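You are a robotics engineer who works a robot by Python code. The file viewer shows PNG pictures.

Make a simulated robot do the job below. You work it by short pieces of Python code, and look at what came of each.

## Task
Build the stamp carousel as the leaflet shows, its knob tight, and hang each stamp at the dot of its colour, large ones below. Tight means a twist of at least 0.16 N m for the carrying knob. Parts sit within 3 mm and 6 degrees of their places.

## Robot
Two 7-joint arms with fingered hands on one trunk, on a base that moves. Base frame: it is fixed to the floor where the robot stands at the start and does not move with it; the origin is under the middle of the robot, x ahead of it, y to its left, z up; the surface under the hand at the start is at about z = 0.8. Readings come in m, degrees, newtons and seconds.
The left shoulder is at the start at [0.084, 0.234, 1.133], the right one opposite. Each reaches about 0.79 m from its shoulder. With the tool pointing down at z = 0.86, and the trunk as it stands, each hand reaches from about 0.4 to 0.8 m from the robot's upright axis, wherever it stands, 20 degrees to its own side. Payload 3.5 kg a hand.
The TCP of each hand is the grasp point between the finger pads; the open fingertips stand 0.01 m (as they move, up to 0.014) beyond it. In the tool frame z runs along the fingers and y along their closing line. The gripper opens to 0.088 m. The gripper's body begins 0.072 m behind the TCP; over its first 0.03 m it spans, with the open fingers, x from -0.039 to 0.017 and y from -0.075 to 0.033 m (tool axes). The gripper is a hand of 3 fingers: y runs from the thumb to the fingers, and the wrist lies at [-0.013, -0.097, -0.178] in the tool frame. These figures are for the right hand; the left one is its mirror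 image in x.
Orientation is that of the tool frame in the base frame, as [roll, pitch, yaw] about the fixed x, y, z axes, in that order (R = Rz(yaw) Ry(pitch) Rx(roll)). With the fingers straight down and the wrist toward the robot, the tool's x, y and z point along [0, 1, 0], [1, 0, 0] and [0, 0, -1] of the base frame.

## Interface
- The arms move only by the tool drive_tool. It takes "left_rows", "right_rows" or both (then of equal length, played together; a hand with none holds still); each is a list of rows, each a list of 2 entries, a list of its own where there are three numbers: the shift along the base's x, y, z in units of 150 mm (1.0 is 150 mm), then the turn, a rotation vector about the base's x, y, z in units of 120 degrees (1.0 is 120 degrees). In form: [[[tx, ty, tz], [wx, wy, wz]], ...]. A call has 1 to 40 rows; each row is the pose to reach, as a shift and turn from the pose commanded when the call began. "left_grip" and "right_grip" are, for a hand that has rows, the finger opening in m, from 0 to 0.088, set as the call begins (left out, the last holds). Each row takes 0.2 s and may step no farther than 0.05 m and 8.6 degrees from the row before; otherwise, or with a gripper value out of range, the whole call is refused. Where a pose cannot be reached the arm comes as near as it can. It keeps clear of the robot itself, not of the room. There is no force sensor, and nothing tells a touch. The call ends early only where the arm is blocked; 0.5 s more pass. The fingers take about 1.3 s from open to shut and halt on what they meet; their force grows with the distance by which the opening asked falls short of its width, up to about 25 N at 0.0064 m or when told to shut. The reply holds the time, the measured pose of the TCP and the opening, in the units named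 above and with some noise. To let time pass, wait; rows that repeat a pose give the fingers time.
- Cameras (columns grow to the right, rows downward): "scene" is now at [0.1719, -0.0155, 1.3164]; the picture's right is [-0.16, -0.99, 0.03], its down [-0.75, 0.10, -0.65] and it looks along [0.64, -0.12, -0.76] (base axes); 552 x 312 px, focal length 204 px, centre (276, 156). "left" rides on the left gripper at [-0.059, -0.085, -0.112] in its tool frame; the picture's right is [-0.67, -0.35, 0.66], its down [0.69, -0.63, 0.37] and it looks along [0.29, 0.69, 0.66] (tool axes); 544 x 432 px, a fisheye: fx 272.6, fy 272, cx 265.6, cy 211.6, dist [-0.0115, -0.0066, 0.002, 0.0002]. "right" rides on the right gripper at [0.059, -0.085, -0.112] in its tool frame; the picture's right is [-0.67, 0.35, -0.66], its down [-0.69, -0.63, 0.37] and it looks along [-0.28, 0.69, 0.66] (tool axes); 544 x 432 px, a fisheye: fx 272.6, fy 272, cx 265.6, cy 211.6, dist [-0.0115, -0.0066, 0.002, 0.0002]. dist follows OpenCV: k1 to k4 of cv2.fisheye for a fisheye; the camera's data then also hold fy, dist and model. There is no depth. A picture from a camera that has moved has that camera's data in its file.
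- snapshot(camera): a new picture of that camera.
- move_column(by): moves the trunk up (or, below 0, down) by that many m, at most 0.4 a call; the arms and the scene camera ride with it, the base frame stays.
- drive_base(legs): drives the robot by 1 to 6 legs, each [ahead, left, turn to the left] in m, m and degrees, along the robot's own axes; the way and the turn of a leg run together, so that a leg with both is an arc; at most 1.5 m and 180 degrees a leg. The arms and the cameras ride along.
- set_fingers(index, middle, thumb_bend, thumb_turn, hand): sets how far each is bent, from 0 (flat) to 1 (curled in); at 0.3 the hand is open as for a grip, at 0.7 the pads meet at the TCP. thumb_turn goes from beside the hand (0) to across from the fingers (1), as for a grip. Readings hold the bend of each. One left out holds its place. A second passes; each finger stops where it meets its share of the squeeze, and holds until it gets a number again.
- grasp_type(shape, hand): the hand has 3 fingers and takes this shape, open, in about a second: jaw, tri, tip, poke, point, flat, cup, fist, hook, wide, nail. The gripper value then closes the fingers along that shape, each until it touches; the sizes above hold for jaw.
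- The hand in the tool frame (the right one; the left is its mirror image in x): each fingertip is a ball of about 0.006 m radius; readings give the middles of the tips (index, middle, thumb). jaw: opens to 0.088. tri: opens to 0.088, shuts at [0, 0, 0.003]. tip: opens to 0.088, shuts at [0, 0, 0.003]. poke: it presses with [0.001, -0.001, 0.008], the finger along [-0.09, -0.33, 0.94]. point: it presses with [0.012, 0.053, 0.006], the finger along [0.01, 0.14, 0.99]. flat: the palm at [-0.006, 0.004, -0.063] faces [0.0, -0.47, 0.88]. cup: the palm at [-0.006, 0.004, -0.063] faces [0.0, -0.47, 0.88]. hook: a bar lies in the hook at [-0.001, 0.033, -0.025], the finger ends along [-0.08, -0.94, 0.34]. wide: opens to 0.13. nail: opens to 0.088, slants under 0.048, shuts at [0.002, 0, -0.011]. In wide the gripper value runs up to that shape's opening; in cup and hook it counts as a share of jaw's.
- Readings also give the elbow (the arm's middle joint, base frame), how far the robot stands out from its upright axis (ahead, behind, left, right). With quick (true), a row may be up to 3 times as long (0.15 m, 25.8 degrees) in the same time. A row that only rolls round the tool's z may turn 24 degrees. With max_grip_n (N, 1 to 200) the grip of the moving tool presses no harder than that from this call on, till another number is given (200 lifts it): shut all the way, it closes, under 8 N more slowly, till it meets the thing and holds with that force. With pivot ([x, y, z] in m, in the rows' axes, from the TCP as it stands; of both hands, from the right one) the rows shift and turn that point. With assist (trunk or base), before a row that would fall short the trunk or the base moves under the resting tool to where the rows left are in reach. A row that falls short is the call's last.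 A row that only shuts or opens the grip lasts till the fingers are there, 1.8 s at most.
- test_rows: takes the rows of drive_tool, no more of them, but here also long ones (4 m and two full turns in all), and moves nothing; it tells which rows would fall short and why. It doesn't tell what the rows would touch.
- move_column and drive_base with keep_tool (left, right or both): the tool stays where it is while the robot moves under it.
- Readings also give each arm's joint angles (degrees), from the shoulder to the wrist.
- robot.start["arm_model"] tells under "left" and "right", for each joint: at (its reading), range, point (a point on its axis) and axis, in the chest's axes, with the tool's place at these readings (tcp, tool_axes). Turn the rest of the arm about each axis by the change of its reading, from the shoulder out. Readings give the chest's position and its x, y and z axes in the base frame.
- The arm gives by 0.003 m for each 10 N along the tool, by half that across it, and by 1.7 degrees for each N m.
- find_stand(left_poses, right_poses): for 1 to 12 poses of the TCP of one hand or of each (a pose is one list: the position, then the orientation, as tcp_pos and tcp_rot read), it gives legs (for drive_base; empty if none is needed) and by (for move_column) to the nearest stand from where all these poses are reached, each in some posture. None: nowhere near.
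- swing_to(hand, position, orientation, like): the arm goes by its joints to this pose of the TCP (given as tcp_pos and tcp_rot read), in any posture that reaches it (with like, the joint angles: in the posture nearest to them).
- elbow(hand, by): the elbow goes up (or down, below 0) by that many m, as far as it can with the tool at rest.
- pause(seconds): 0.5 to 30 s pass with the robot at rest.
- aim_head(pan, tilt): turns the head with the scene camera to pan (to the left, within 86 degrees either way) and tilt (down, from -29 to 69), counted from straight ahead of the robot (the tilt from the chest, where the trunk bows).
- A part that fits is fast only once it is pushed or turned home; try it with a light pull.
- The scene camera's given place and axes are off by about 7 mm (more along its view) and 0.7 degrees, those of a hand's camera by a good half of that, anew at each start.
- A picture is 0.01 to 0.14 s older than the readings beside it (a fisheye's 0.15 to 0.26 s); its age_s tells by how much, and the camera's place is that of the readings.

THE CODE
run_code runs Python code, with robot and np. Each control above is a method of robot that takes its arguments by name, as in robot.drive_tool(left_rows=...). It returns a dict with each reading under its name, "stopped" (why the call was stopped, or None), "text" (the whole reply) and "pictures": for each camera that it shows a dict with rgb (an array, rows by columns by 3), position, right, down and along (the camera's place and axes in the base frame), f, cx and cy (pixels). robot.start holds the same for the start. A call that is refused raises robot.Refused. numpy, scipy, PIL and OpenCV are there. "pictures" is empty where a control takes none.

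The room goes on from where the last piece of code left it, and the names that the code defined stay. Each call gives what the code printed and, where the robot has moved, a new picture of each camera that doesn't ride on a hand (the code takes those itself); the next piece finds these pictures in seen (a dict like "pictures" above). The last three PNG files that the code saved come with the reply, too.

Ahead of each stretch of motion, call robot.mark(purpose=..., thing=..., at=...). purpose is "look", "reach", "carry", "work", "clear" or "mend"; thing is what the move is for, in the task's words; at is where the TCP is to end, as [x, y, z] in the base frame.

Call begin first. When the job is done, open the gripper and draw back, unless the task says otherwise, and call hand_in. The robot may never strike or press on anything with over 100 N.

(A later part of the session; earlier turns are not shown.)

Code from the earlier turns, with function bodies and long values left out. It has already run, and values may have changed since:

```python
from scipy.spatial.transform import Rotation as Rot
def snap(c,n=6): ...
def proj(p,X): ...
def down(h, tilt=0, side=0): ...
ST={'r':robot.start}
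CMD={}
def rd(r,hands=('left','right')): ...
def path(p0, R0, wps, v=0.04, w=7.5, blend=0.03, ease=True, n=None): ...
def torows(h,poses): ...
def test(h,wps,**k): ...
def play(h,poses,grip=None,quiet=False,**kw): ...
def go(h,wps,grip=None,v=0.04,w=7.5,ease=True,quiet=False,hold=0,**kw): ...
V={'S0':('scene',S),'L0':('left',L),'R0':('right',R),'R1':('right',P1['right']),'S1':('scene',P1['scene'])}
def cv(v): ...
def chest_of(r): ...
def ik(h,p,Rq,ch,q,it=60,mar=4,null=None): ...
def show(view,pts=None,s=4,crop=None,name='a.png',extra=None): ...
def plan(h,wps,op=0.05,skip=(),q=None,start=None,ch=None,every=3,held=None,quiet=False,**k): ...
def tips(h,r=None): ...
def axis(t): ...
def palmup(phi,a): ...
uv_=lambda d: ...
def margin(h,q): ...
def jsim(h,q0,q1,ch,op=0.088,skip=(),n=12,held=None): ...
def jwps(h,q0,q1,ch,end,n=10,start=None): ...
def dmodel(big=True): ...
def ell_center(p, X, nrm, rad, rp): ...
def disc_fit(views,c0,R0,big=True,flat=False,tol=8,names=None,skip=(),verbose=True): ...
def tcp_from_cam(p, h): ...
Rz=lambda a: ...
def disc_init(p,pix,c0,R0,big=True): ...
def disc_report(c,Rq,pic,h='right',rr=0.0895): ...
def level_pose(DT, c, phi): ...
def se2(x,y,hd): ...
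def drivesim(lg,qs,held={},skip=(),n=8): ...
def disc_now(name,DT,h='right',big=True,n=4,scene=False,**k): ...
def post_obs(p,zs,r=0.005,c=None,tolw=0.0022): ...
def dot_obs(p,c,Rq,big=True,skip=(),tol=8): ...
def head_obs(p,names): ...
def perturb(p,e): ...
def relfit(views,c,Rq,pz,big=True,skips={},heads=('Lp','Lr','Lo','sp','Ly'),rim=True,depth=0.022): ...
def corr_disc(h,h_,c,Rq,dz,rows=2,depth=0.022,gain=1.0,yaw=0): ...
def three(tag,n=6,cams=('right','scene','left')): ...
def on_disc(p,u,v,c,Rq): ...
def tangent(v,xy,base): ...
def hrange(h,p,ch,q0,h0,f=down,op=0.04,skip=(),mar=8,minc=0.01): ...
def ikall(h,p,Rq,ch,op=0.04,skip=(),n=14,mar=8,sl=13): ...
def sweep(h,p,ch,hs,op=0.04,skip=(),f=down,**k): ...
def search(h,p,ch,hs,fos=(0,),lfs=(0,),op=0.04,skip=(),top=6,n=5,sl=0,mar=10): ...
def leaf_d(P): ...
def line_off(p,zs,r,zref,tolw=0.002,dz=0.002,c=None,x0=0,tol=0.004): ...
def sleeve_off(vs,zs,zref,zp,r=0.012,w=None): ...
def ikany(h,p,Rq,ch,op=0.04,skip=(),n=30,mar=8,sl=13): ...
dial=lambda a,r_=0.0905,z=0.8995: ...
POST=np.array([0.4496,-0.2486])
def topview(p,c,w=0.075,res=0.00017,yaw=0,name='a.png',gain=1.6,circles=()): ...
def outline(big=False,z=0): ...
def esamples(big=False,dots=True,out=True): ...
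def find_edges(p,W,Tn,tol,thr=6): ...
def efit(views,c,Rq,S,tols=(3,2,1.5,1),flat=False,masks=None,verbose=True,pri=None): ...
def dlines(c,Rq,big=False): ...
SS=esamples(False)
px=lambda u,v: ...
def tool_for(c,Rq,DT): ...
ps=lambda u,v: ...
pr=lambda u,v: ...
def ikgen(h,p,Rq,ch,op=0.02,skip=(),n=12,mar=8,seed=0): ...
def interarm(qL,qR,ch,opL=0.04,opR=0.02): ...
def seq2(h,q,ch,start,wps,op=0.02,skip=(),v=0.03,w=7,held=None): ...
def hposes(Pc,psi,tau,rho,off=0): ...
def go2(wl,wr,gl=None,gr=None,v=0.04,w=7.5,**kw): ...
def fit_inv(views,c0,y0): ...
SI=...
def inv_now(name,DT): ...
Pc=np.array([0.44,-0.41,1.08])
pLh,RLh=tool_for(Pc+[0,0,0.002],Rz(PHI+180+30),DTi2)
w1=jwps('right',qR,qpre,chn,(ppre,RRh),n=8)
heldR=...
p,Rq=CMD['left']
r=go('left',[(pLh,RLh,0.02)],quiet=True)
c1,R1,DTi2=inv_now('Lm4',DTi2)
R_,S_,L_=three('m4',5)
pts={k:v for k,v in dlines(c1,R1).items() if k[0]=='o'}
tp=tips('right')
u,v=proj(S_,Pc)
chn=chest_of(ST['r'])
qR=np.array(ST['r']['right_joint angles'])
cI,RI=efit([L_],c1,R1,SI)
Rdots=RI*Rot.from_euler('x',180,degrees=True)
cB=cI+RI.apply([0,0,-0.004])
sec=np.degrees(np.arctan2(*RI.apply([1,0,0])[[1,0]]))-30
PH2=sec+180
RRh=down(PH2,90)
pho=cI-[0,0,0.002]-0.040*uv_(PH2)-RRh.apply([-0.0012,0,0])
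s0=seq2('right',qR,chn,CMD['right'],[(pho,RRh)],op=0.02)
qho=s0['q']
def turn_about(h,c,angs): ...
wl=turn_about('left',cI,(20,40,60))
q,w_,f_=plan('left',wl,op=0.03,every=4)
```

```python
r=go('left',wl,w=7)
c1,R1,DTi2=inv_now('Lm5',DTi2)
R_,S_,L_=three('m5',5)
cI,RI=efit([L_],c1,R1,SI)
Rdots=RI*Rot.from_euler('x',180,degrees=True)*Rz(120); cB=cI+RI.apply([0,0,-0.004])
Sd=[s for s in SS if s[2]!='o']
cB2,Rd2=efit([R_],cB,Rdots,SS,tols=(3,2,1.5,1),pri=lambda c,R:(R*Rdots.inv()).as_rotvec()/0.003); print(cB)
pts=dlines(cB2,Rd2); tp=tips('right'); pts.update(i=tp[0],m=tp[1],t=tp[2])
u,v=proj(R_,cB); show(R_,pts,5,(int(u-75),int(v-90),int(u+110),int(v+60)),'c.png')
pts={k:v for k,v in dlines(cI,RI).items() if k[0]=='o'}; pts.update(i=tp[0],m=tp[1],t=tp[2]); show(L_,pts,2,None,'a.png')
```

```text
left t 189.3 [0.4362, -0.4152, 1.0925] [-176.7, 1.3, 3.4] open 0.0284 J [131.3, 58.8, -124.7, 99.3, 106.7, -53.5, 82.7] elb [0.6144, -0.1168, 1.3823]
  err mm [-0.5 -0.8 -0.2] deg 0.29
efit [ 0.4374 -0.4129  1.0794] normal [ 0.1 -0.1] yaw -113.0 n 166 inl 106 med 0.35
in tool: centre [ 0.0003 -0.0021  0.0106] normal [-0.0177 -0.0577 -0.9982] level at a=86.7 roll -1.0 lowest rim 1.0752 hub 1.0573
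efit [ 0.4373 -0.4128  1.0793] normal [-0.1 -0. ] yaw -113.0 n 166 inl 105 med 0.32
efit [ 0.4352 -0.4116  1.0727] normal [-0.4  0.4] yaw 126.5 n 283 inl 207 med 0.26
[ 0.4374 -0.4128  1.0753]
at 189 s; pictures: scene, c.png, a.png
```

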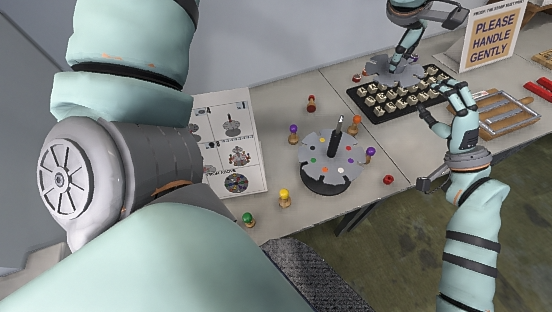

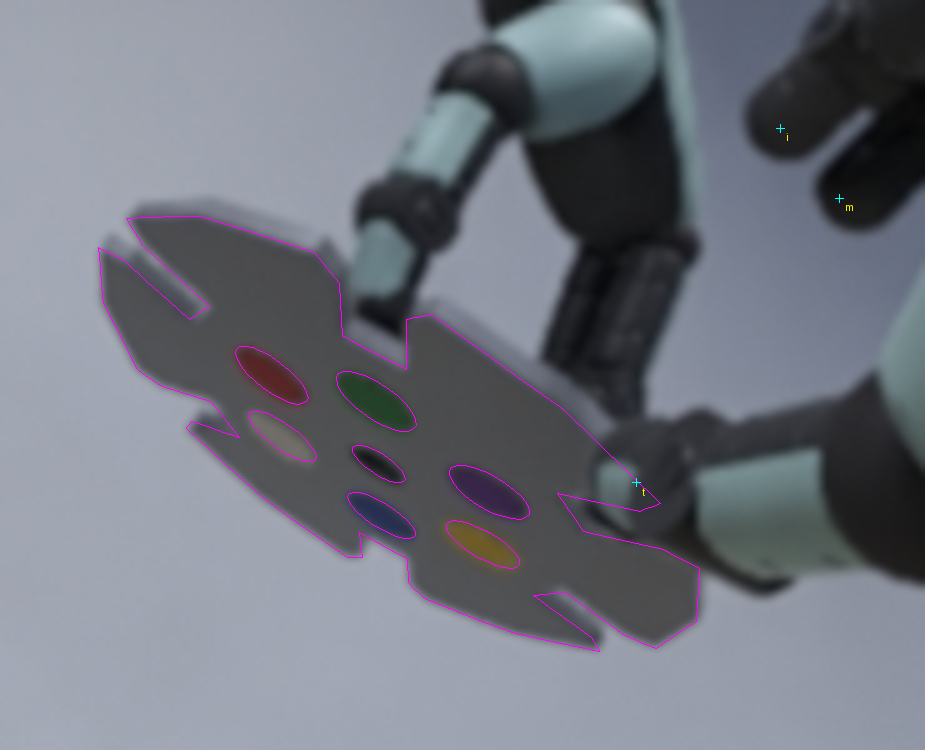

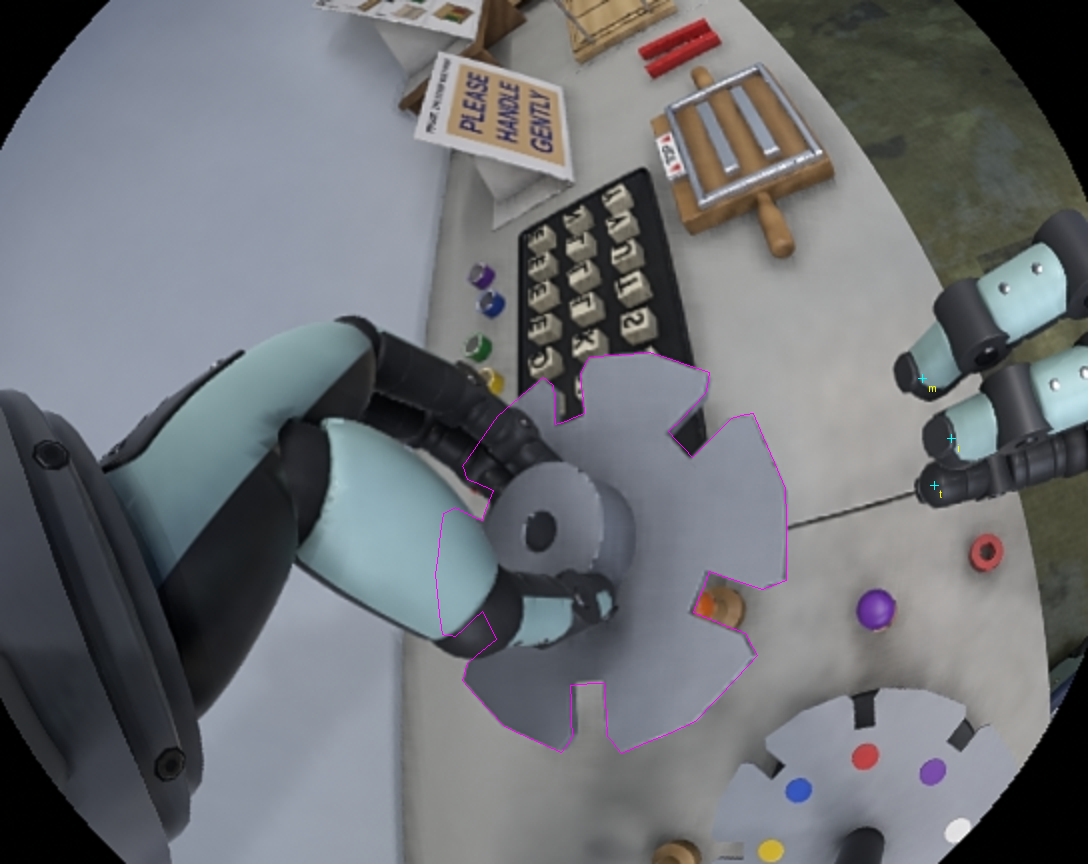

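```python
RRh=down(-23.5,90); cm=np.array([0.4358,-0.4119,1.0753]); pho=cm-0.037*uv_(-23.5)-RRh.apply([-0.001,-0.0005,0])
robot.mark(purpose='mend',thing='small disc',at=[float(x) for x in pho])
r=go('right',[(pho-0.035*uv_(-23.5),RRh,0.02),(pho,RRh,0.012)],grip=0.026,hold=1)
R_,S_,L_=three('m6',5)
cB2,Rd2=efit([R_],cB2,Rd2,SS,tols=(4,3,2,1.5,1)); DTr=disc_report(cB2,Rd2,V['Rm6'][1],'right',0.0615)
pts=dlines(cB2,Rd2); tp=tips('right'); pts.update(i=tp[0],m=tp[1],t=tp[2])
u,v=proj(R_,cB2); show(R_,pts,4,(int(u-100),int(v-110),int(u+130),int(v+80)),'c.png')
show(L_,dict(i=tp[0],m=tp[1],t=tp[2]),3,(200,100,500,400),'a.png')
```

```text
right t 190.9 [0.4028, -0.3965, 1.0738] [89.9, 0.1, 66.3] open 0.0262 J [44.2, -4.1, -20.8, 66.4, 162.3, -46.1, -112.5] elb [0.0785, -0.0946, 0.9542]
  err mm [ 0.5 -0.3 -2. ] deg 0.24
efit [ 0.4344 -0.4126  1.071 ] normal [-0.7  0.3] yaw 126.8 n 253 inl 188 med 0.24
in tool: centre [-0.0015 -0.0019  0.0375] normal [ 0.0011 -0.9999 -0.0144] level at a=0.8 roll 0.1 lowest rim 1.0743 hub 1.0928
at 191 s; pictures: scene, c.png, a.png
```

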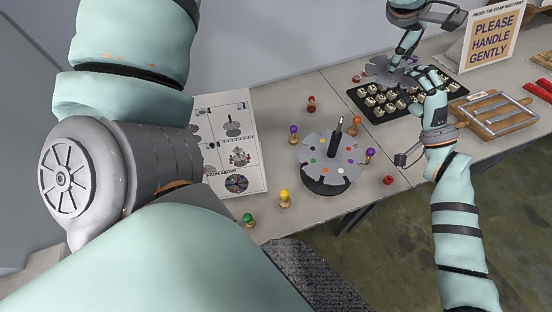

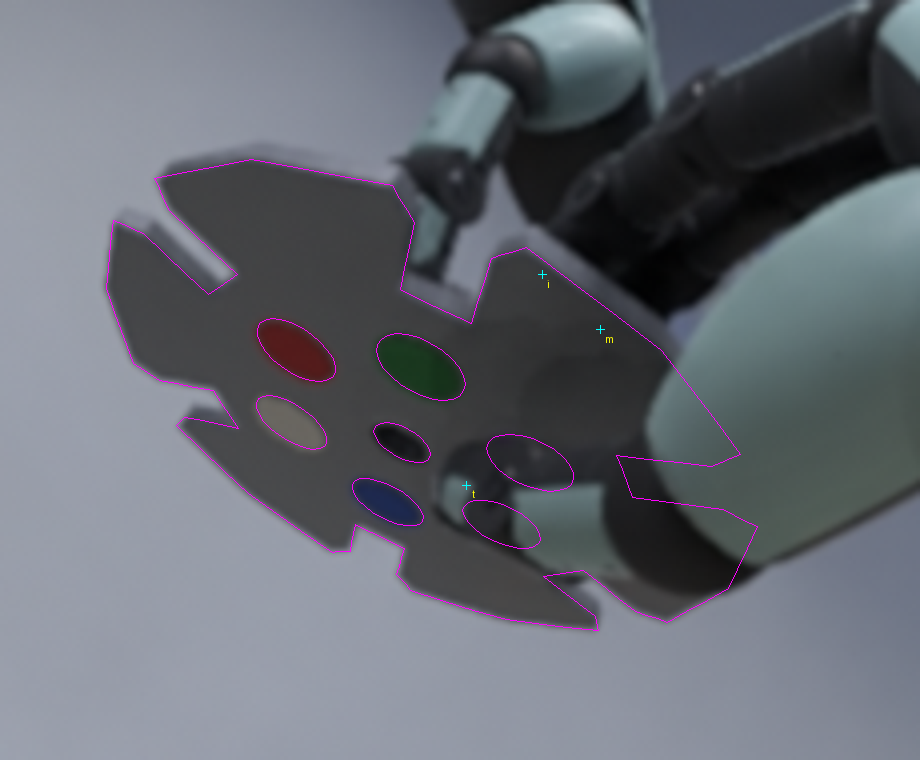

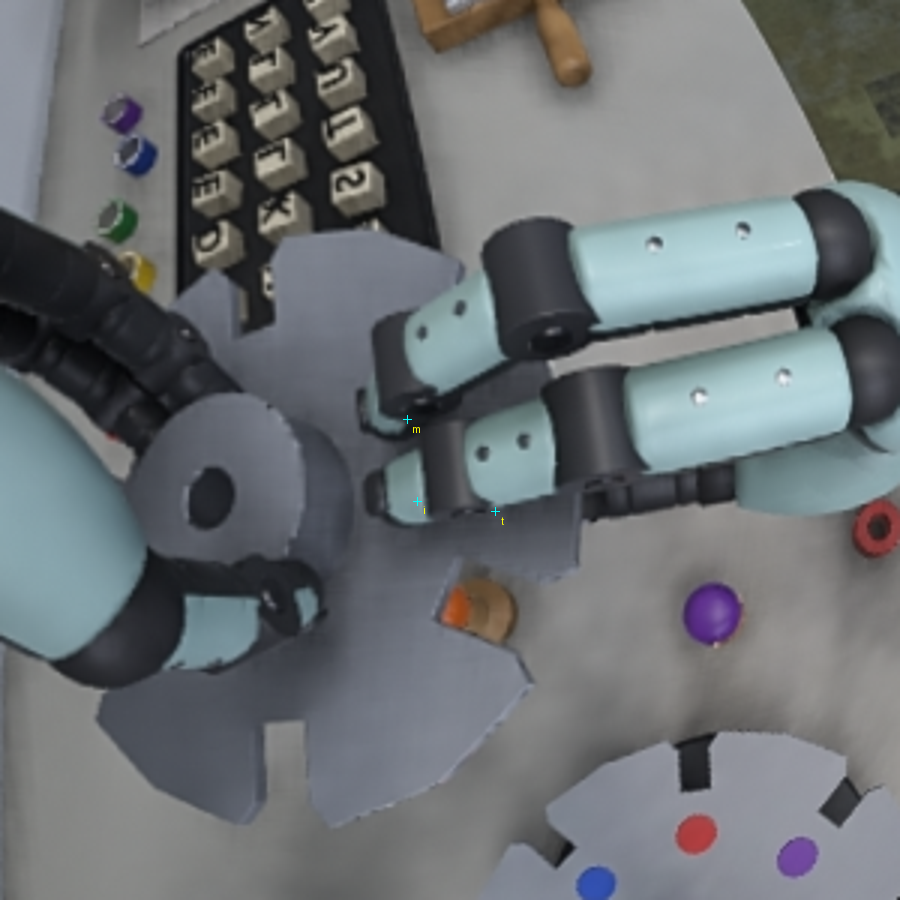

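```python
r=play('right',[CMD['right']],grip=0.0,max_grip_n=200); print(r['right_fingertips'],r['right_bend'])
R_,S_,L_=three('m7',5)
cB2,Rd2=efit([R_],cB2,Rd2,SS,tols=(4,3,2,1.5,1)); DTr=disc_report(cB2,Rd2,V['Rm7'][1],'right',0.0615)
pts=dlines(cB2,Rd2); tp=tips('right'); pts.update(i=tp[0],m=tp[1],t=tp[2])
u,v=proj(R_,cB2); show(R_,pts,4,(int(u-100),int(v-110),int(u+130),int(v+80)),'c.png')
show(L_,dict(i=tp[0],m=tp[1],t=tp[2]),3,(200,100,500,400),'a.png')
```

```text
right t 192.4 [0.4012, -0.3962, 1.0755] [89.9, 0.1, 66.3] open 0.0006 J [44.2, -4.0, -20.8, 66.5, 162.2, -46.0, -112.4] elb [0.0785, -0.0946, 0.9542]
  err mm [-1.1  0.  -0.3] deg 0.24
[[0.0047, 0.0047, 0.0033], [-0.009, 0.0041, 0.0028], [-0.001, -0.0076, 0.0013]] [0.7, 0.7, 0.68, 1.0]
efit [ 0.4366 -0.4131  1.0738] normal [2.9 0.4] yaw 127.1 n 270 inl 210 med 0.21
in tool: centre [-0.0005 -0.0021  0.0383] normal [ 0.0282 -0.9988  0.041 ] level at a=-2.3 roll 1.6 lowest rim 1.0746 hub 1.0948
at 192 s; pictures: scene, c.png, a.png
```

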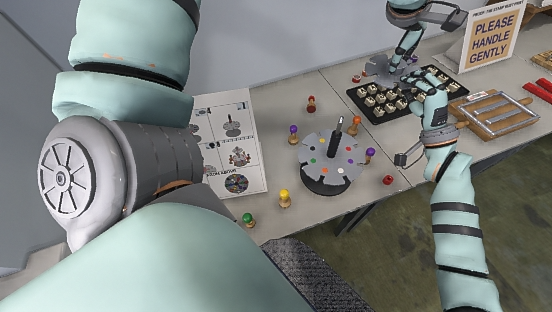

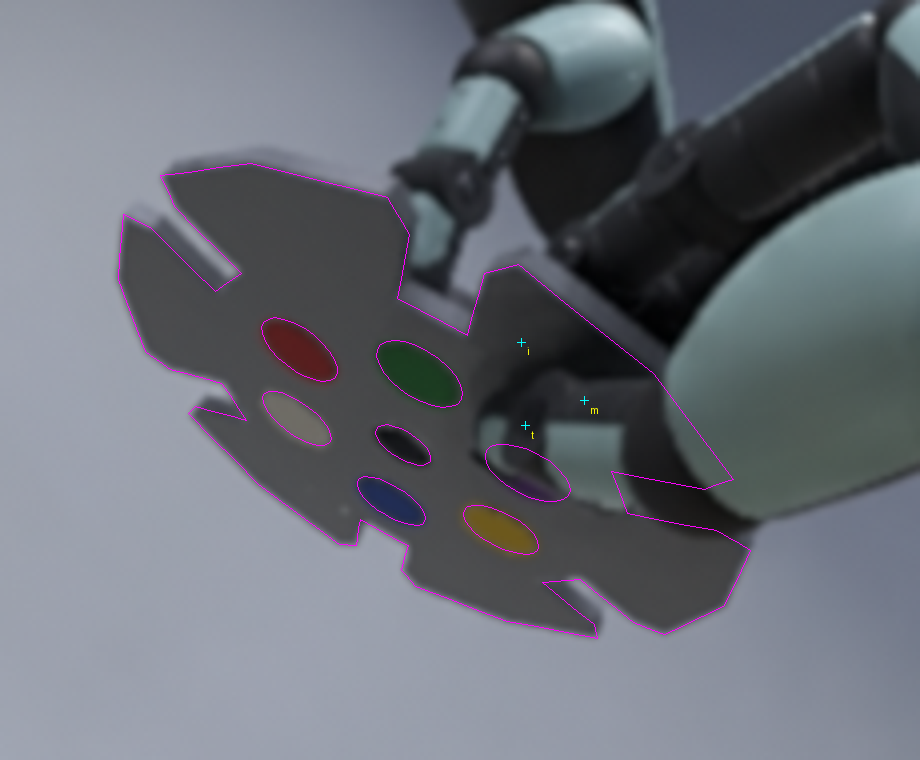

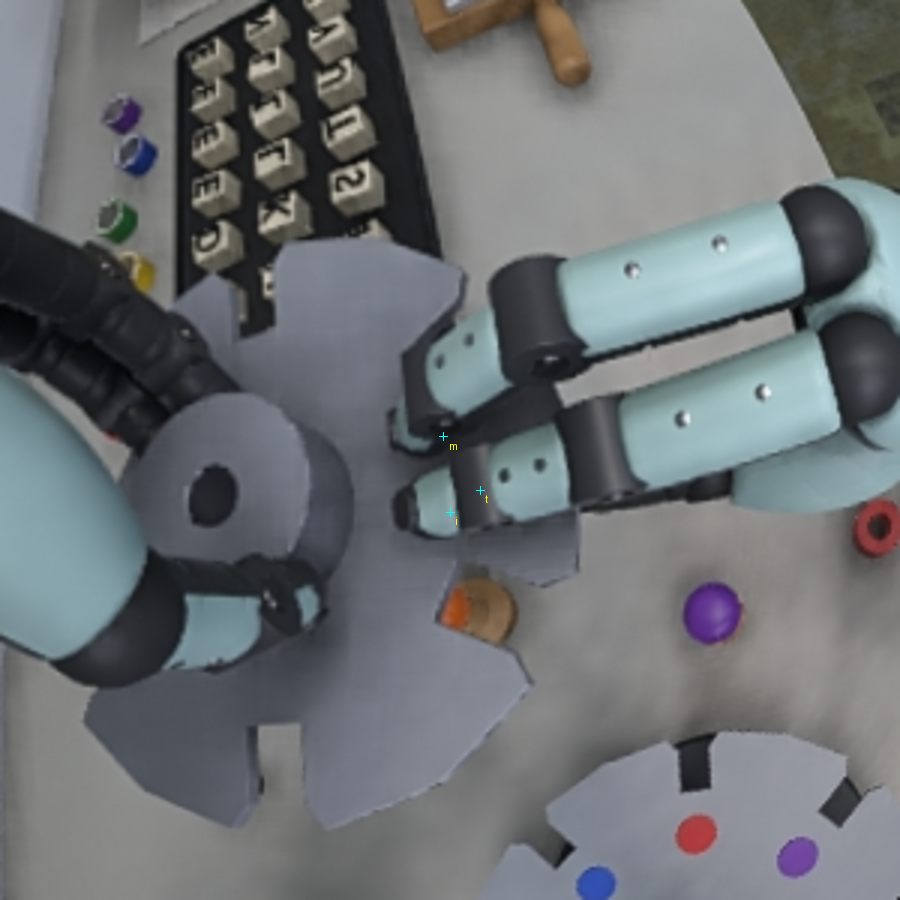

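```python
r=play('left',[CMD['left']]*3,grip=0.052); print(r['right_fingertips'],r['right_opening'])
def small_now(name,DT,h='right',tols=(6,4,3,2,1.5,1)):
    V[name]=(h,snap(h,5)); p_=cv(name); t_,Rh=tcp_from_cam(V[name][1],h)
    c1,R1=efit([p_],t_+Rh.apply(DT[0]),Rh*DT[1],SS,tols=tols); D=disc_report(c1,R1,V[name][1],h,0.0615)
    u,v=proj(p_,c1); show(p_,dlines(c1,R1),4,(int(u-100),int(v-110),int(u+130),int(v+80)),'c.png')
    return c1,R1,D
cB2,Rd2,DTr2=small_now('Rm8',DTr)
```

```text
left t 194.2 [0.4362, -0.4139, 1.0923] [-176.7, 1.3, 3.4] open 0.0508 J [130.2, 59.2, -123.2, 99.3, 106.2, -54.4, 83.1] elb [0.6214, -0.1173, 1.3811]
  err mm [-0.5  0.5 -0.4] deg 0.29
[[0.0049, 0.0034, 0.0034], [-0.0121, 0.0038, 0.0028], [-0.0018, -0.0078, 0.0004]] 0.0003
efit [ 0.4343 -0.4133  1.0721] normal [3.6 1.1] yaw 126.4 n 90 inl 48 med 0.44
in tool: centre [-0.0016 -0.003   0.0363] normal [ 0.0448 -0.9977  0.0501] level at a=-2.9 roll 2.6 lowest rim 1.0720 hub 1.0928
at 194 s; pictures: scene, c.png
```

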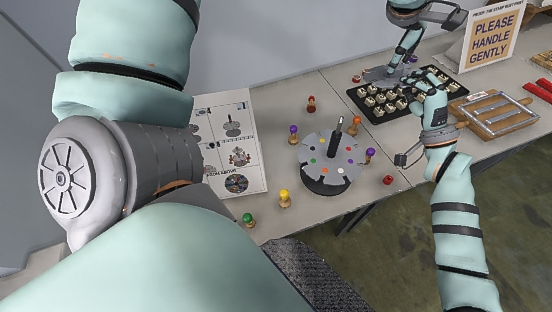

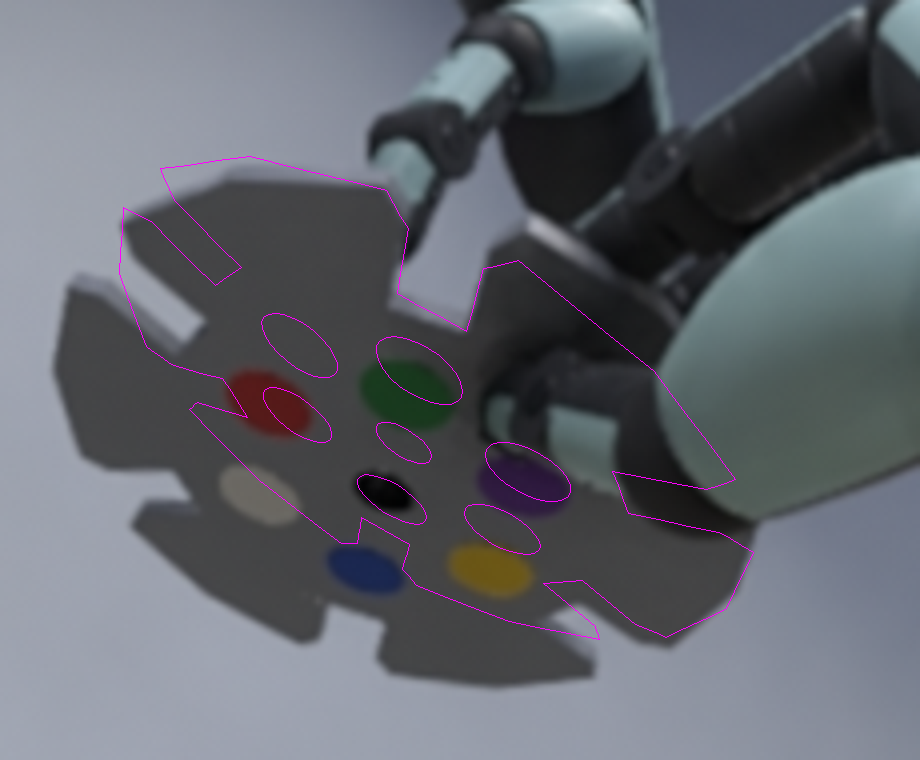

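```python
R_=cv('Rm8'); u,v=proj(R_,cB2); o=np.array([int(u-100),int(v-110)])
pix={k:o+np.array(x)/4-.5 for k,x in dict(dg=(408,395),dr=(269,403),dw=(259,495),db=(366,570),dy=(490,570),dp=(524,486),dc=(385,492)).items()}
c1,R1=disc_init(R_,pix,cB2,Rd2,big=False); c1,R1=efit([R_],c1,R1,SS); DTr2=disc_report(c1,R1,V['Rm8'][1],'right',0.0615)
show(R_,dlines(c1,R1),4,(o[0],o[1],o[0]+230,o[1]+190),'c.png')
V['Lm8']=('left',snap('left',5)); tp=tips('right'); show('Lm8',dict(i=tp[0],m=tp[1],t=tp[2]),3,(200,100,500,400),'a.png')
print(DTr2[1].inv().apply(np.array(ST['r']['right_fingertips'])-DTr2[0])@Rz(-30).as_matrix())
```

```text
efit [ 0.4334 -0.414   1.0621] normal [-14.4   4.6] yaw 124.3 n 285 inl 213 med 0.27
in tool: centre [-0.0027 -0.0129  0.0358] normal [-0.0257 -0.9653 -0.26  ] level at a=15.1 roll -1.5 lowest rim 1.0499 hub 1.0784
[[ 0.0356  0.0066 -0.0076]
 [ 0.036  -0.0104 -0.0074]
 [ 0.0355  0.0002  0.0042]]
at 194 s; pictures: c.png, a.png
```

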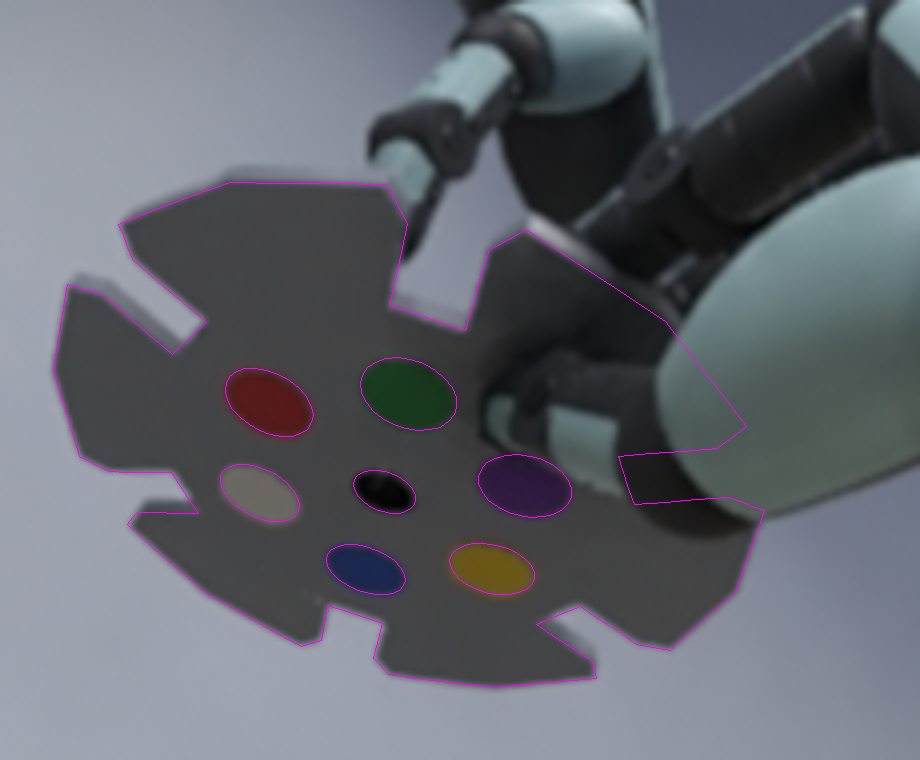

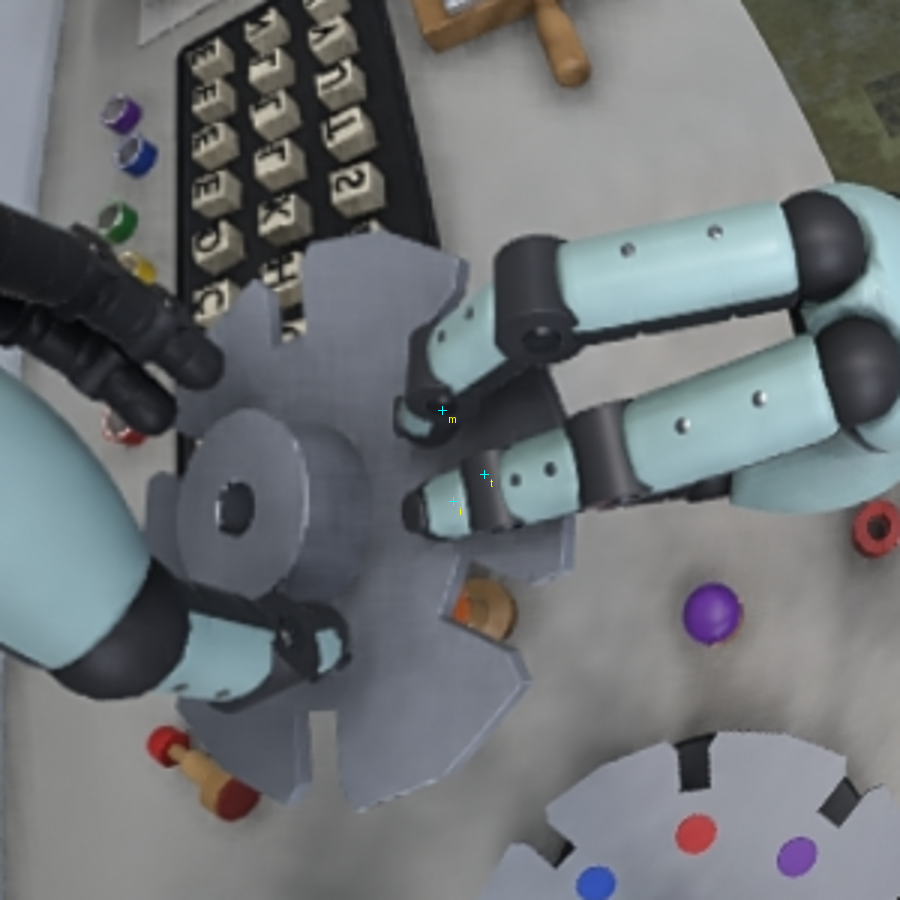

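```python
qR=np.array(ST['r']['right_joint angles']); pR,RR=CMD['right']; chn=chest_of(ST['r'])
heldR=np.array([[*(np.array([0,0,0.037])+0.055*np.array([np.cos(a),0,np.sin(a)])),0.022] for a in np.radians(range(0,360,30))]+[[0,0.02,0.037,0.025]])
Re=palmup(35,-15); pe=np.array([*POST,1.125])-0.037*uv_(35)
pl2=np.array([0.64,-0.22,1.21]); wl=[(CMD['left'][0]+[0.005,0,0.05],CMD['left'][1],0.025),(pl2,down(-85))]
qL2,w_,f_=plan('left',wl,op=0.05,quiet=True); print('left',w_,f_,np.round(qL2))
for name,ws in (('A',[([0.39,-0.39,1.08],-25,60),([0.38,-0.38,1.08],-35,25),([0.37,-0.37,1.09],-65,0),([0.37,-0.35,1.10],-105,-15),([0.38,-0.33,1.11],-130,-45),([0.39,-0.31,1.125],-142,-80)]),
                ('B',[([0.39,-0.39,1.08],-25,60),([0.37,-0.38,1.07],-35,25),([0.35,-0.36,1.07],-65,0),([0.34,-0.35,1.08],-100,-20),([0.35,-0.33,1.10],-125,-50),([0.38,-0.30,1.125],-140,-85)])):
    wps=[(np.array(p),down(h,t)) for p,h,t in ws]+[(pe,Re)]
    print(name); q,w_,f_=plan('right',wps,op=0.005,held=heldR,every=6)
    print(seq2('right',q,chn,(pe,Re),[(pe-[0,0,0.105],Re)],skip=('post','slL'),held=heldR))
    r_=robot.test_rows(right_rows=torows('right',path(*CMD['right'],wps+[(pe-[0,0,0.105],Re)],w=9,ease=False))); print(r_['text'][:400])
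    if name=='A': wA=wps
    else: wB=wps
```

```text
left (134, 'leaf', 2) False [ 162.  119. -123.  125.  123. -103.   72.]
A
0 [ 0.401 -0.396  1.076]  [  45   -2  -23   69  160  -41 -111] elbz 0.96 [(80, 'D', 17), (86, 'post', 43)] arm (80, 'D', 17) body 59
6 [ 0.394 -0.392  1.079]  [ 53  18 -42  84 151 -12 -96] elbz 1.00 [(82, 'post', 32), (98, 'slL', 32)] arm (129, 'D', 17) body 135
12 [ 0.388 -0.388  1.08 ]  [ 78  35 -71  93 160  12 -86] elbz 1.13 [(77, 'post', 32), (90, 'slL', 32)] arm (144, 'post', 17) body 184
18 [ 0.383 -0.383  1.08 ]  [ 113   36 -107   96  163   19  -55] elbz 1.30 [(73, 'post', 32), (83, 'slL', 32)] arm (148, 'post', 17) body 162
24 [ 0.378 -0.378  1.082]  [ 138   22 -132   93  163   11  -15] elbz 1.39 [(72, 'post', 32), (79, 'slL', 33)] arm (147, 'post', 17) body 110
30 [ 0.373 -0.373  1.087]  [ 149   11 -142   87  163   -5   19] elbz 1.41 [(74, 'post', 32), (79, 'slL', 33)] arm (147, 'post', 17) body 37
36 [ 0.37  -0.367  1.091]  [ 151    6 -142   79  163  -28   45] elbz 1.41 [(76, 'post', 32), (78, 'slL', 33)] arm (152, 'post', 17) body 17
42 [ 0.37  -0.359  1.096]  [ 149    5 -139   72  163  -47   68] elbz 1.40 [(76, 'post', 33), (77, 'slL', 34)] arm (163, 'post', 17) body 20
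48 [ 0.37 -0.35  1.1 ]  [ 144    6 -131   63  163  -68   91] elbz 1.38 [(69, 'slL', 34), (72, 'post', 34)] arm (173, 'post', 14) body 40
54 [ 0.374 -0.341  1.104]  [ 132   11 -116   55  163  -87  107] elbz 1.35 [(49, 'post', 34), (49, 'slL', 35)] arm (185, 'post', 13) body 92
60 [ 0.379 -0.332  1.109]  [ 122   13  -99   49  163 -102  124] elbz 1.31 [(20, 'post', 35), (37, 'slL', 35)] arm (189, 'post', 13) body 126
66 [ 0.384 -0.322  1.116]  [ 112   18  -84   50  163 -105  132] elbz 1.28 [(4, 'post', 35), (53, 'slL', 35)] arm (190, 'post', 13) body 133
72 [ 0.389 -0.313  1.123]  [ 102   22  -72   56  163 -101  136] elbz 1.24 [(31, 'post', 35), (85, 'slL', 35)] arm (184, 'post', 13) body 146
78 [ 0.405 -0.289  1.125]  [ 91  23 -64  64 163 -90 134] elbz 1.19 [(37, 'post', 44), (89, 'slL', 44)] arm (153, 'post', 13) body 159
82 [ 0.419 -0.27   1.125]  [ 84  22 -60  69 163 -82 130] elbz 1.15 [(43, 'post', 44), (97, 'slL', 44)] arm (124, 'post', 13) body 163
{'q': array([ 74.5256,  16.9662, -63.119 ,  62.5294, 158.4075, -81.612 , 119.6615]), 'J': [75, 17, -63, 63, 158, -82, 120], 'mar': 2, 'cl': (66, 'D', 9), 'jump': 3, 'body': 150, 'j6': 81}
right hand would fall short: row 11, 14, 15, 16, 17, 18, 19, 20, 21, 22, 23, 24, 25, 26, 27 (row 11: the arm would meet the robot's body; short by 0.002 m and 4.0 degrees; another posture of the arm reaches the last pose; with assist the robot looks for a place from which the rows are in reach)
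right fingertips at the last pose, as now bent (base frame): [[0.424, -0.272, 1.017], [0.415, -0.258, 1.
B
0 [ 0.401 -0.396  1.076]  [  45   -2  -23   69  160  -41 -111] elbz 0.96 [(80, 'D', 17), (86, 'post', 43)] arm (80, 'D', 17) body 59
6 [ 0.394 -0.392  1.079]  [ 53  18 -42  84 151 -12 -96] elbz 1.00 [(82, 'post', 32), (98, 'slL', 32)] arm (129, 'D', 17) body 135
12 [ 0.385 -0.388  1.078]  [ 77  36 -71  94 159  11 -86] elbz 1.13 [(77, 'post', 32), (89, 'slL', 32)] arm (146, 'post', 17) body 185
18 [ 0.375 -0.383  1.073]  [ 111   37 -106   96  163   19  -57] elbz 1.29 [(75, 'post', 32), (81, 'slL', 32)] arm (151, 'post', 17) body 164
24 [ 0.366 -0.376  1.07 ]  [ 137   24 -132   95  163   14  -19] elbz 1.39 [(74, 'post', 32), (75, 'D', 34)] arm (148, 'post', 17) body 121
30 [ 0.356 -0.366  1.07 ]  [ 149   11 -144   92  163    0   16] elbz 1.41 [(69, 'D', 34), (73, 'post', 32)] arm (142, 'post', 17) body 39
36 [ 0.349 -0.359  1.071]  [ 151    7 -144   85  163  -22   41] elbz 1.41 [(68, 'D', 34), (73, 'slL', 33)] arm (142, 'post', 17) body 19
42 [ 0.344 -0.354  1.076]  [ 147    9 -139   77  163  -44   63] elbz 1.40 [(72, 'D', 34), (74, 'slL', 33)] arm (154, 'post', 17) body 36
48 [ 0.34  -0.349  1.081]  [ 140   11 -130   67  163  -67   84] elbz 1.38 [(74, 'slL', 34), (76, 'D', 35)] arm (172, 'post', 17) body 71
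54 [ 0.345 -0.34   1.09 ]  [ 127   17 -113   59  163  -87  101] elbz 1.34 [(54, 'slL', 34), (55, 'post', 34)] arm (195, 'post', 13) body 126
60 [ 0.35  -0.331  1.099]  [ 116   19  -94   52  163 -104  120] elbz 1.30 [(34, 'post', 34), (48, 'slL', 34)] arm (202, 'post', 13) body 134
66 [ 0.363 -0.317  1.111]  [ 105   21  -77   54  163 -108  130] elbz 1.25 [(14, 'post', 35), (60, 'slL', 35)] arm (197, 'post', 13) body 142
72 [ 0.377 -0.303  1.123]  [  96   23  -66   59  163 -103  136] elbz 1.21 [(41, 'post', 35), (89, 'slL', 44)] arm (184, 'post', 13) body 154
78 [ 0.408 -0.279  1.125]  [ 86  22 -60  67 162 -88 134] elbz 1.16 [(39, 'post', 44), (93, 'slL', 44)] arm (141, 'post', 13) body 162
80 [ 0.419 -0.27   1.125]  [ 83  21 -58  69 161 -83 132] elbz 1.14 [(43, 'post', 44), (97, 'slL', 44)] arm (124, 'post', 13) body 161
{'q': array([ 73.3956,  16.3218, -60.8392,  62.4872, 156.3103, -82.919 , 121.1995]), 'J': [73, 16, -61, 62, 156, -83, 121], 'mar': 4, 'cl': (66, 'D', 9), 'jump': 3, 'body': 148, 'j6': 82}
right hand would fall short: row 11, 17, 18, 19, 20, 21, 22, 23, 24, 25, 26 (row 11: the arm would meet the robot's body; short by 0.002 m and 3.0 degrees; another posture of the arm reaches the last pose; with assist the robot looks for a place from which the rows are in reach)
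right fingertips at the last pose, as now bent (base frame): [[0.424, -0.272, 1.017], [0.415, -0.258, 1.016], [0.417, -0
at 194 s; pictures: scene
```

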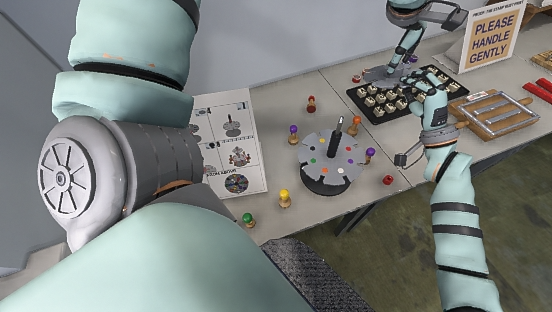

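```python
qe,ok=ik('right',pe,Re,chn,[88,23,-64,70,150,-83,130]); print(np.round(qe))
def prof(wps): return ' '.join('%d/%d'%(round(100*Rq.apply([1,0,0])[2]),round(100*Rq.apply([0,0,1])[2])) for p,Rq in wps)
wD=jwps('right',qR,qe,chn,(pe,Re),n=10); print('direct',prof(wD))
cands={}
for hd,pm,seed in ((-10,[0.38,-0.39,1.10],[85,15,-45,60,120,-80,-10]),(20,[0.36,-0.38,1.10],[85,10,-35,50,140,-90,-45]),(-40,[0.38,-0.39,1.10],[85,15,-45,60,110,-80,20])):
    pm=np.array(pm); qm,ok=ik('right',pm,down(hd),chn,seed); 
    wa=jwps('right',qR,qm,chn,(pm,down(hd)),n=6)
    pm2=np.array([0.36,-0.34,1.11]); qm2,ok2=ik('right',pm2,down(-105,-15),chn,[100,15,-75,60,120,-100,120])
    wb=jwps('right',qm,qm2,chn,(pm2,down(-105,-15)),n=4,start=(pm,down(hd)))
    wc=jwps('right',qm2,qe,chn,(pe,Re),n=5,start=(pm2,down(-105,-15)))
    wps=wa+wb+wc; cands[hd]=wps
    print(hd,ok,ok2,np.round(qm),np.round(qm2)); print('  ',prof(wps)); print('  ',{k:v for k,v in seq2('right',qR,chn,CMD['right'],wps,held=heldR).items() if k!='q'})
    r_=robot.test_rows(right_rows=torows('right',wps+[(pe-[0,0,0.105],Re)])); print('  ',r_['text'][:200])
```

```text
[ 82.  21. -57.  69. 160. -84. 133.]
direct 18/-1 38/-2 59/-2 79/2 93/9 98/18 90/28 68/35 36/35 0/26
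-10 True True [ 96.  15. -52.  55. 116. -86.   1.] [ 114.   17.  -77.   69.  122. -111.  126.]
   -10/-14 -12/-37 -6/-63 3/-84 7/-96 0/-100 12/-98 11/-94 4/-93 0/-97 11/-83 17/-61 18/-34 12/-3 0/26
   {'J': [84, 22, -60, 69, 163, -82, 130], 'mar': 1, 'cl': (-20, 'post', 34), 'jump': 8, 'body': 40, 'j6': 48}
   right hand would fall short: row 10, 11, 12, 13, 14, 15 (row 10: the arm would meet the other arm; short by 0.006 m and 15.0 degrees; another posture of the arm reaches the last pose; with assist the 
20 True True [ 100.   10.  -49.   35.  139. -107.  -29.] [ 114.   17.  -77.   69.  122. -111.  126.]
   -14/-11 -22/-31 -22/-56 -15/-79 -6/-95 0/-100 16/-95 11/-90 -1/-91 0/-97 11/-83 17/-61 18/-34 12/-3 0/26
   {'J': [84, 22, -60, 69, 163, -82, 130], 'mar': 1, 'cl': (-21, 'post', 34), 'jump': 8, 'body': 68, 'j6': 50}
   right hand would fall short: row 10, 11, 12, 13, 14, 15 (row 10: the arm would meet the other arm; short by 0.004 m and 16.0 degrees; another posture of the arm reaches the last pose; with assist the 
-40 True True [ 96.  19. -57.  70.  96. -83.  44.] [ 114.   17.  -77.   69.  122. -111.  126.]
   -6/-17 0/-45 13/-72 21/-90 16/-98 0/-100 7/-99 8/-97 4/-96 0/-97 11/-83 17/-61 18/-34 12/-3 0/26
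   {'J': [84, 22, -60, 69, 163, -82, 130], 'mar': 1, 'cl': (-22, 'post', 34), 'jump': 9, 'body': 37, 'j6': 37}
   right hand would fall short: row 10, 11, 12, 13, 14, 15 (row 10: the arm would meet the other arm; short by 0.009 m and 13.0 degrees; another posture of the arm reaches the last pose; with assist the
at 194 s; pictures: scene
```

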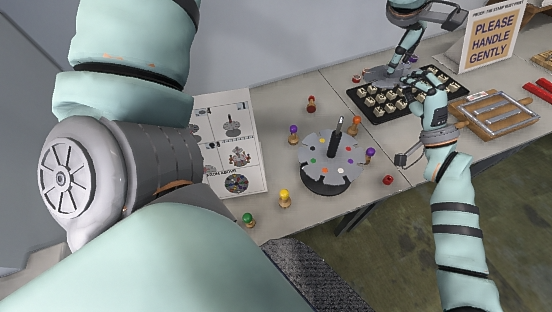

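```python
pl2=np.array([0.67,-0.27,1.16]); wl=[(CMD['left'][0]+[0.006,0,0.035],CMD['left'][1],0.02),(CMD['left'][0]+[0.06,0.02,0.06],down(-90)),(pl2,down(-120))]
qL2,w_,f_=plan('left',wl,op=0.05,quiet=True); print('left',w_,f_,np.round(qL2))
robot.mark(purpose='clear',thing='small disc',at=[float(x) for x in pl2])
r=go('left',wl,v=0.045)
c1,R1,DTr3=small_now('Rm9',DTr2,tols=(3,2,1.5,1))
qR=np.array(ST['r']['right_joint angles']); qL=np.array(ST['r']['left_joint angles'])
pm=np.array([0.37,-0.39,1.09]); qm,ok=ik('right',pm,down(-10),chn,[96,15,-52,55,116,-86,1])
pm2=np.array([0.34,-0.37,1.10]); qm2,ok2=ik('right',pm2,down(-105,-15),chn,[114,17,-77,69,122,-111,126])
pe0=np.array([0.365,-0.335,1.13]); qe0,ok3=ik('right',pe0,Re,chn,qe)
wps=jwps('right',qR,qm,chn,(pm,down(-10)),n=6)+jwps('right',qm,qm2,chn,(pm2,down(-105,-15)),n=4,start=(pm,down(-10)))+jwps('right',qm2,qe0,chn,(pe0,Re),n=5,start=(pm2,down(-105,-15)))
print(ok,ok2,ok3,np.round(qe0),prof(wps)); q,w_,f_=plan('right',wps+[(pe,Re)],op=0.005,held=heldR,every=8); print(w_,[interarm(qL,x,chn,0.05,0.01) for x in (qm,qm2,qe0,qe)])
r_=robot.test_rows(right_rows=torows('right',wps+[(pe,Re),(pe-[0,0,0.105],Re)])); print('  ',r_['text'][:300])
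```

```text
left (115, 'leaf', 2) False [ 138.  114. -119.  107.  136.  -75.    6.]
left t 196.7 [0.6707, -0.2696, 1.1587] [179.9, -0.2, -30.0] open 0.051 J [132.7, 114.6, -113.5, 108.0, 136.2, -74.8, 6.1] elb [0.7815, 0.0871, 1.2813]
  err mm [ 0.7  0.4 -1.3] deg 0.22
efit [ 0.4335 -0.4118  1.0599] normal [-16.2   0.8] yaw 125.9 n 287 inl 217 med 0.26
in tool: centre [-0.0009 -0.0131  0.0359] normal [-0.0987 -0.9608 -0.259 ] level at a=15.1 roll -5.7 lowest rim 1.0467 hub 1.0758
True True True [  80.   16.  -40.   50.  160. -110.  140.] -10/-14 -12/-37 -6/-63 2/-84 6/-96 0/-100 12/-98 11/-94 3/-94 0/-97 11/-84 17/-63 16/-35 10/-5 0/26
0 [ 0.408 -0.39   1.079]  [  46   -3  -22   65  163  -47 -110] elbz 0.96 [(76, 'D', 17), (79, 'post', 43)] arm (76, 'D', 17) body 60
8 [ 0.447 -0.346  1.093]  [ 59   6 -36  64 162 -52 -91] elbz 1.01 [(38, 'post', 32), (73, 'slL', 32)] arm (113, 'D', 17) body 109
16 [ 0.457 -0.322  1.083]  [ 73  13 -50  63 159 -55 -71] elbz 1.08 [(5, 'post', 32), (42, 'slL', 33)] arm (119, 'post', 13) body 142
24 [ 0.44  -0.328  1.069]  [ 87  18 -65  61 155 -59 -50] elbz 1.16 [(-6, 'post', 32), (5, 'slL', 33)] arm (130, 'post', 13) body 153
32 [ 0.401 -0.362  1.074]  [101  23 -79  60 149 -60 -29] elbz 1.23 [(41, 'slL', 33), (43, 'post', 32)] arm (165, 'post', 13) body 148
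40 [ 0.369 -0.383  1.09 ]  [113  24 -92  60 146 -62  -5] elbz 1.29 [(77, 'post', 32), (82, 'slL', 33)] arm (195, 'post', 13) body 143
48 [ 0.364 -0.366  1.09 ]  [ 121   22 -103   61  149  -64   21] elbz 1.32 [(60, 'post', 32), (66, 'slL', 33)] arm (189, 'post', 13) body 139
56 [ 0.358 -0.359  1.092]  [ 128   19 -113   63  153  -66   47] elbz 1.35 [(59, 'post', 33), (63, 'slL', 33)] arm (186, 'post', 17) body 127
64 [ 0.35  -0.362  1.095]  [ 135   15 -123   64  156  -67   71] elbz 1.37 [(75, 'post', 33), (78, 'slL', 33)] arm (183, 'post', 17) body 93
72 [ 0.343 -0.366  1.097]  [ 140   11 -130   64  161  -69   90] elbz 1.38 [(91, 'slL', 34), (93, 'D', 35)] arm (190, 'post', 17) body 70
80 [ 0.365 -0.338  1.086]  [ 125   19 -111   61  163  -80  100] elbz 1.34 [(35, 'slL', 35), (36, 'post', 34)] arm (185, 'post', 13) body 136
88 [ 0.379 -0.322  1.092]  [109  22 -89  57 163 -91 113] elbz 1.27 [(-7, 'post', 35), (36, 'slL', 35)] arm (180, 'post', 13) body 142
96 [ 0.38  -0.321  1.11 ]  [  94   22  -65   54  163 -100  125] elbz 1.20 [(34, 'post', 35), (83, 'slL', 44)] arm (185, 'post', 13) body 154
104 [ 0.372 -0.327  1.129]  [  81   18  -45   53  162 -106  137] elbz 1.13 [(73, 'post', 44), (114, 'slL', 44)] arm (191, 'post', 13) body 157
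109 [ 0.419 -0.27   1.125]  [ 77  17 -46  69 152 -91 140] elbz 1.11 [(43, 'post', 44), (97, 'slL', 44)] arm (124, 'post', 13) body 153
(-9, 'post', 32) [(247, 3, 9), (201, 6, 17), (266, 3, 0), (213, 3, 0)]
   every row is in reach
right fingertips at the last pose, as now bent (base frame): [[0.425, -0.273, 1.017], [0.418, -0.262, 1.015], [0.418, -0.271, 1.026]]
at 197 s; pictures: scene, c.png
```

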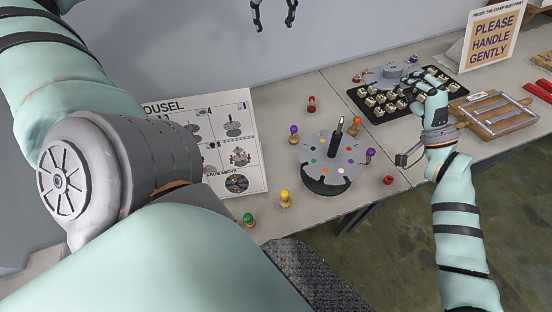

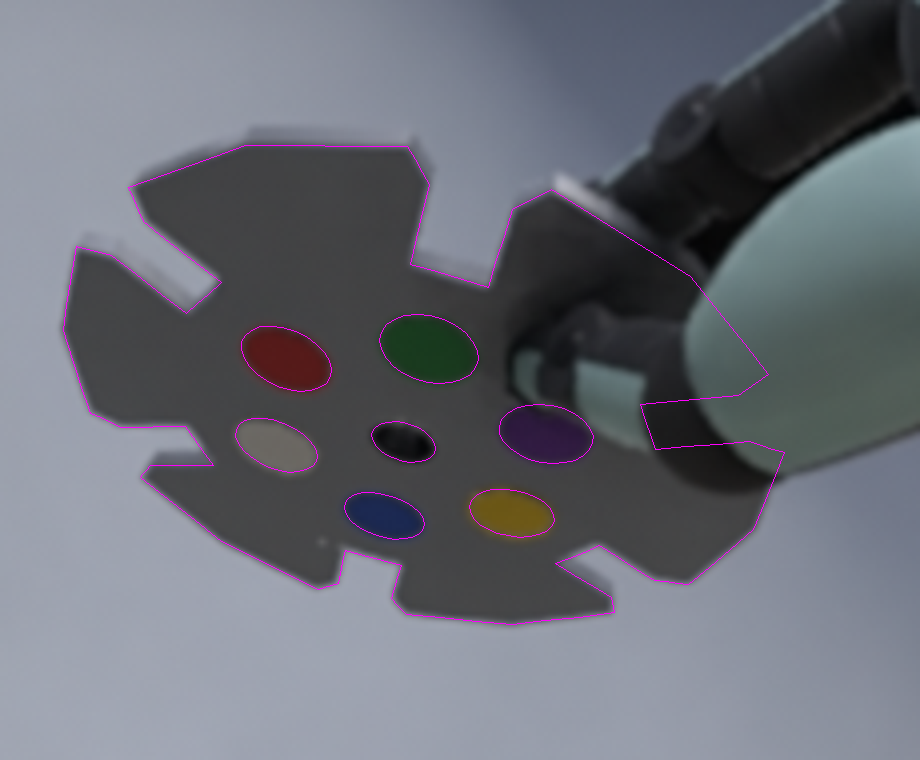

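```python
P=[[0.415,-0.392,1.085],[0.425,-0.385,1.10],[0.425,-0.38,1.11],[0.41,-0.38,1.11],[0.39,-0.385,1.11],[0.375,-0.39,1.11],
   [0.365,-0.38,1.11],[0.36,-0.375,1.11],[0.355,-0.372,1.115],[0.35,-0.37,1.12],
   [0.355,-0.355,1.125],[0.36,-0.345,1.135],[0.365,-0.335,1.145],[0.375,-0.32,1.145],[0.39,-0.30,1.14]]
wF=[(np.array(p),w[1]) for p,w in zip(P,wps)]+[(pe+[0,0,0.01],Re)]
q,w_,f_=plan('right',wF,op=0.005,held=heldR,every=10); print(w_,f_)
rows=path(*CMD['right'],wF,v=0.03,w=7.8); print(len(rows))
r_=robot.test_rows(right_rows=torows('right',rows[-40:] if len(rows)<=40 else rows[1::2])); print('  ',r_['text'][:300])
```

```text
0 [ 0.404 -0.396  1.077]  [  47   -2  -22   64  163  -48 -109] elbz 0.97 [(78, 'D', 17), (84, 'post', 43)] arm (78, 'D', 17) body 63
10 [ 0.423 -0.386  1.097]  [ 67   6 -31  48 163 -68 -82] elbz 1.05 [(62, 'post', 32), (89, 'slL', 32)] arm (151, 'D', 17) body 124
20 [ 0.419 -0.38   1.11 ]  [ 85  12 -46  43 158 -77 -56] elbz 1.14 [(50, 'post', 33), (72, 'slL', 33)] arm (197, 'post', 13) body 144
30 [ 0.391 -0.385  1.11 ]  [ 97  19 -62  48 148 -77 -30] elbz 1.21 [(68, 'post', 33), (79, 'slL', 33)] arm (210, 'post', 13) body 145
40 [ 0.372 -0.387  1.11 ]  [109  22 -79  56 137 -72   2] elbz 1.27 [(81, 'post', 32), (91, 'slL', 33)] arm (209, 'post', 13) body 142
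50 [ 0.362 -0.377  1.11 ]  [116  20 -90  55 140 -77  34] elbz 1.30 [(72, 'post', 33), (84, 'slL', 33)] arm (210, 'post', 13) body 137
60 [ 0.356 -0.373  1.114]  [ 124   18 -102   57  143  -80   66] elbz 1.33 [(75, 'post', 33), (87, 'slL', 34)] arm (206, 'post', 17) body 134
70 [ 0.35 -0.37  1.12]  [ 133   15 -113   61  146  -82   99] elbz 1.36 [(98, 'post', 34), (100, 'slL', 34)] arm (204, 'post', 17) body 98
80 [ 0.357 -0.351  1.129]  [ 124   20 -104   54  163  -92  104] elbz 1.33 [(52, 'post', 35), (72, 'slL', 35)] arm (224, 'post', 13) body 137
90 [ 0.365 -0.335  1.145]  [ 105   22  -72   49  163 -108  123] elbz 1.26 [(49, 'post', 35), (99, 'slL', 35)] arm (225, 'post', 13) body 143
100 [ 0.383 -0.31   1.142]  [  88   22  -54   58  163 -101  135] elbz 1.17 [(67, 'post', 44), (114, 'slL', 44)] arm (185, 'post', 13) body 160
106 [ 0.419 -0.27   1.135]  [ 81  20 -53  69 158 -86 136] elbz 1.13 [(53, 'post', 44), (107, 'slL', 44)] arm (129, 'post', 13) body 160
(40, 'post', 35) False
43
   every row is in reach
right fingertips at the last pose, as now bent (base frame): [[0.418, -0.28, 1.133], [0.411, -0.269, 1.131], [0.411, -0.278, 1.142]]
at 197 s; pictures: scene
```

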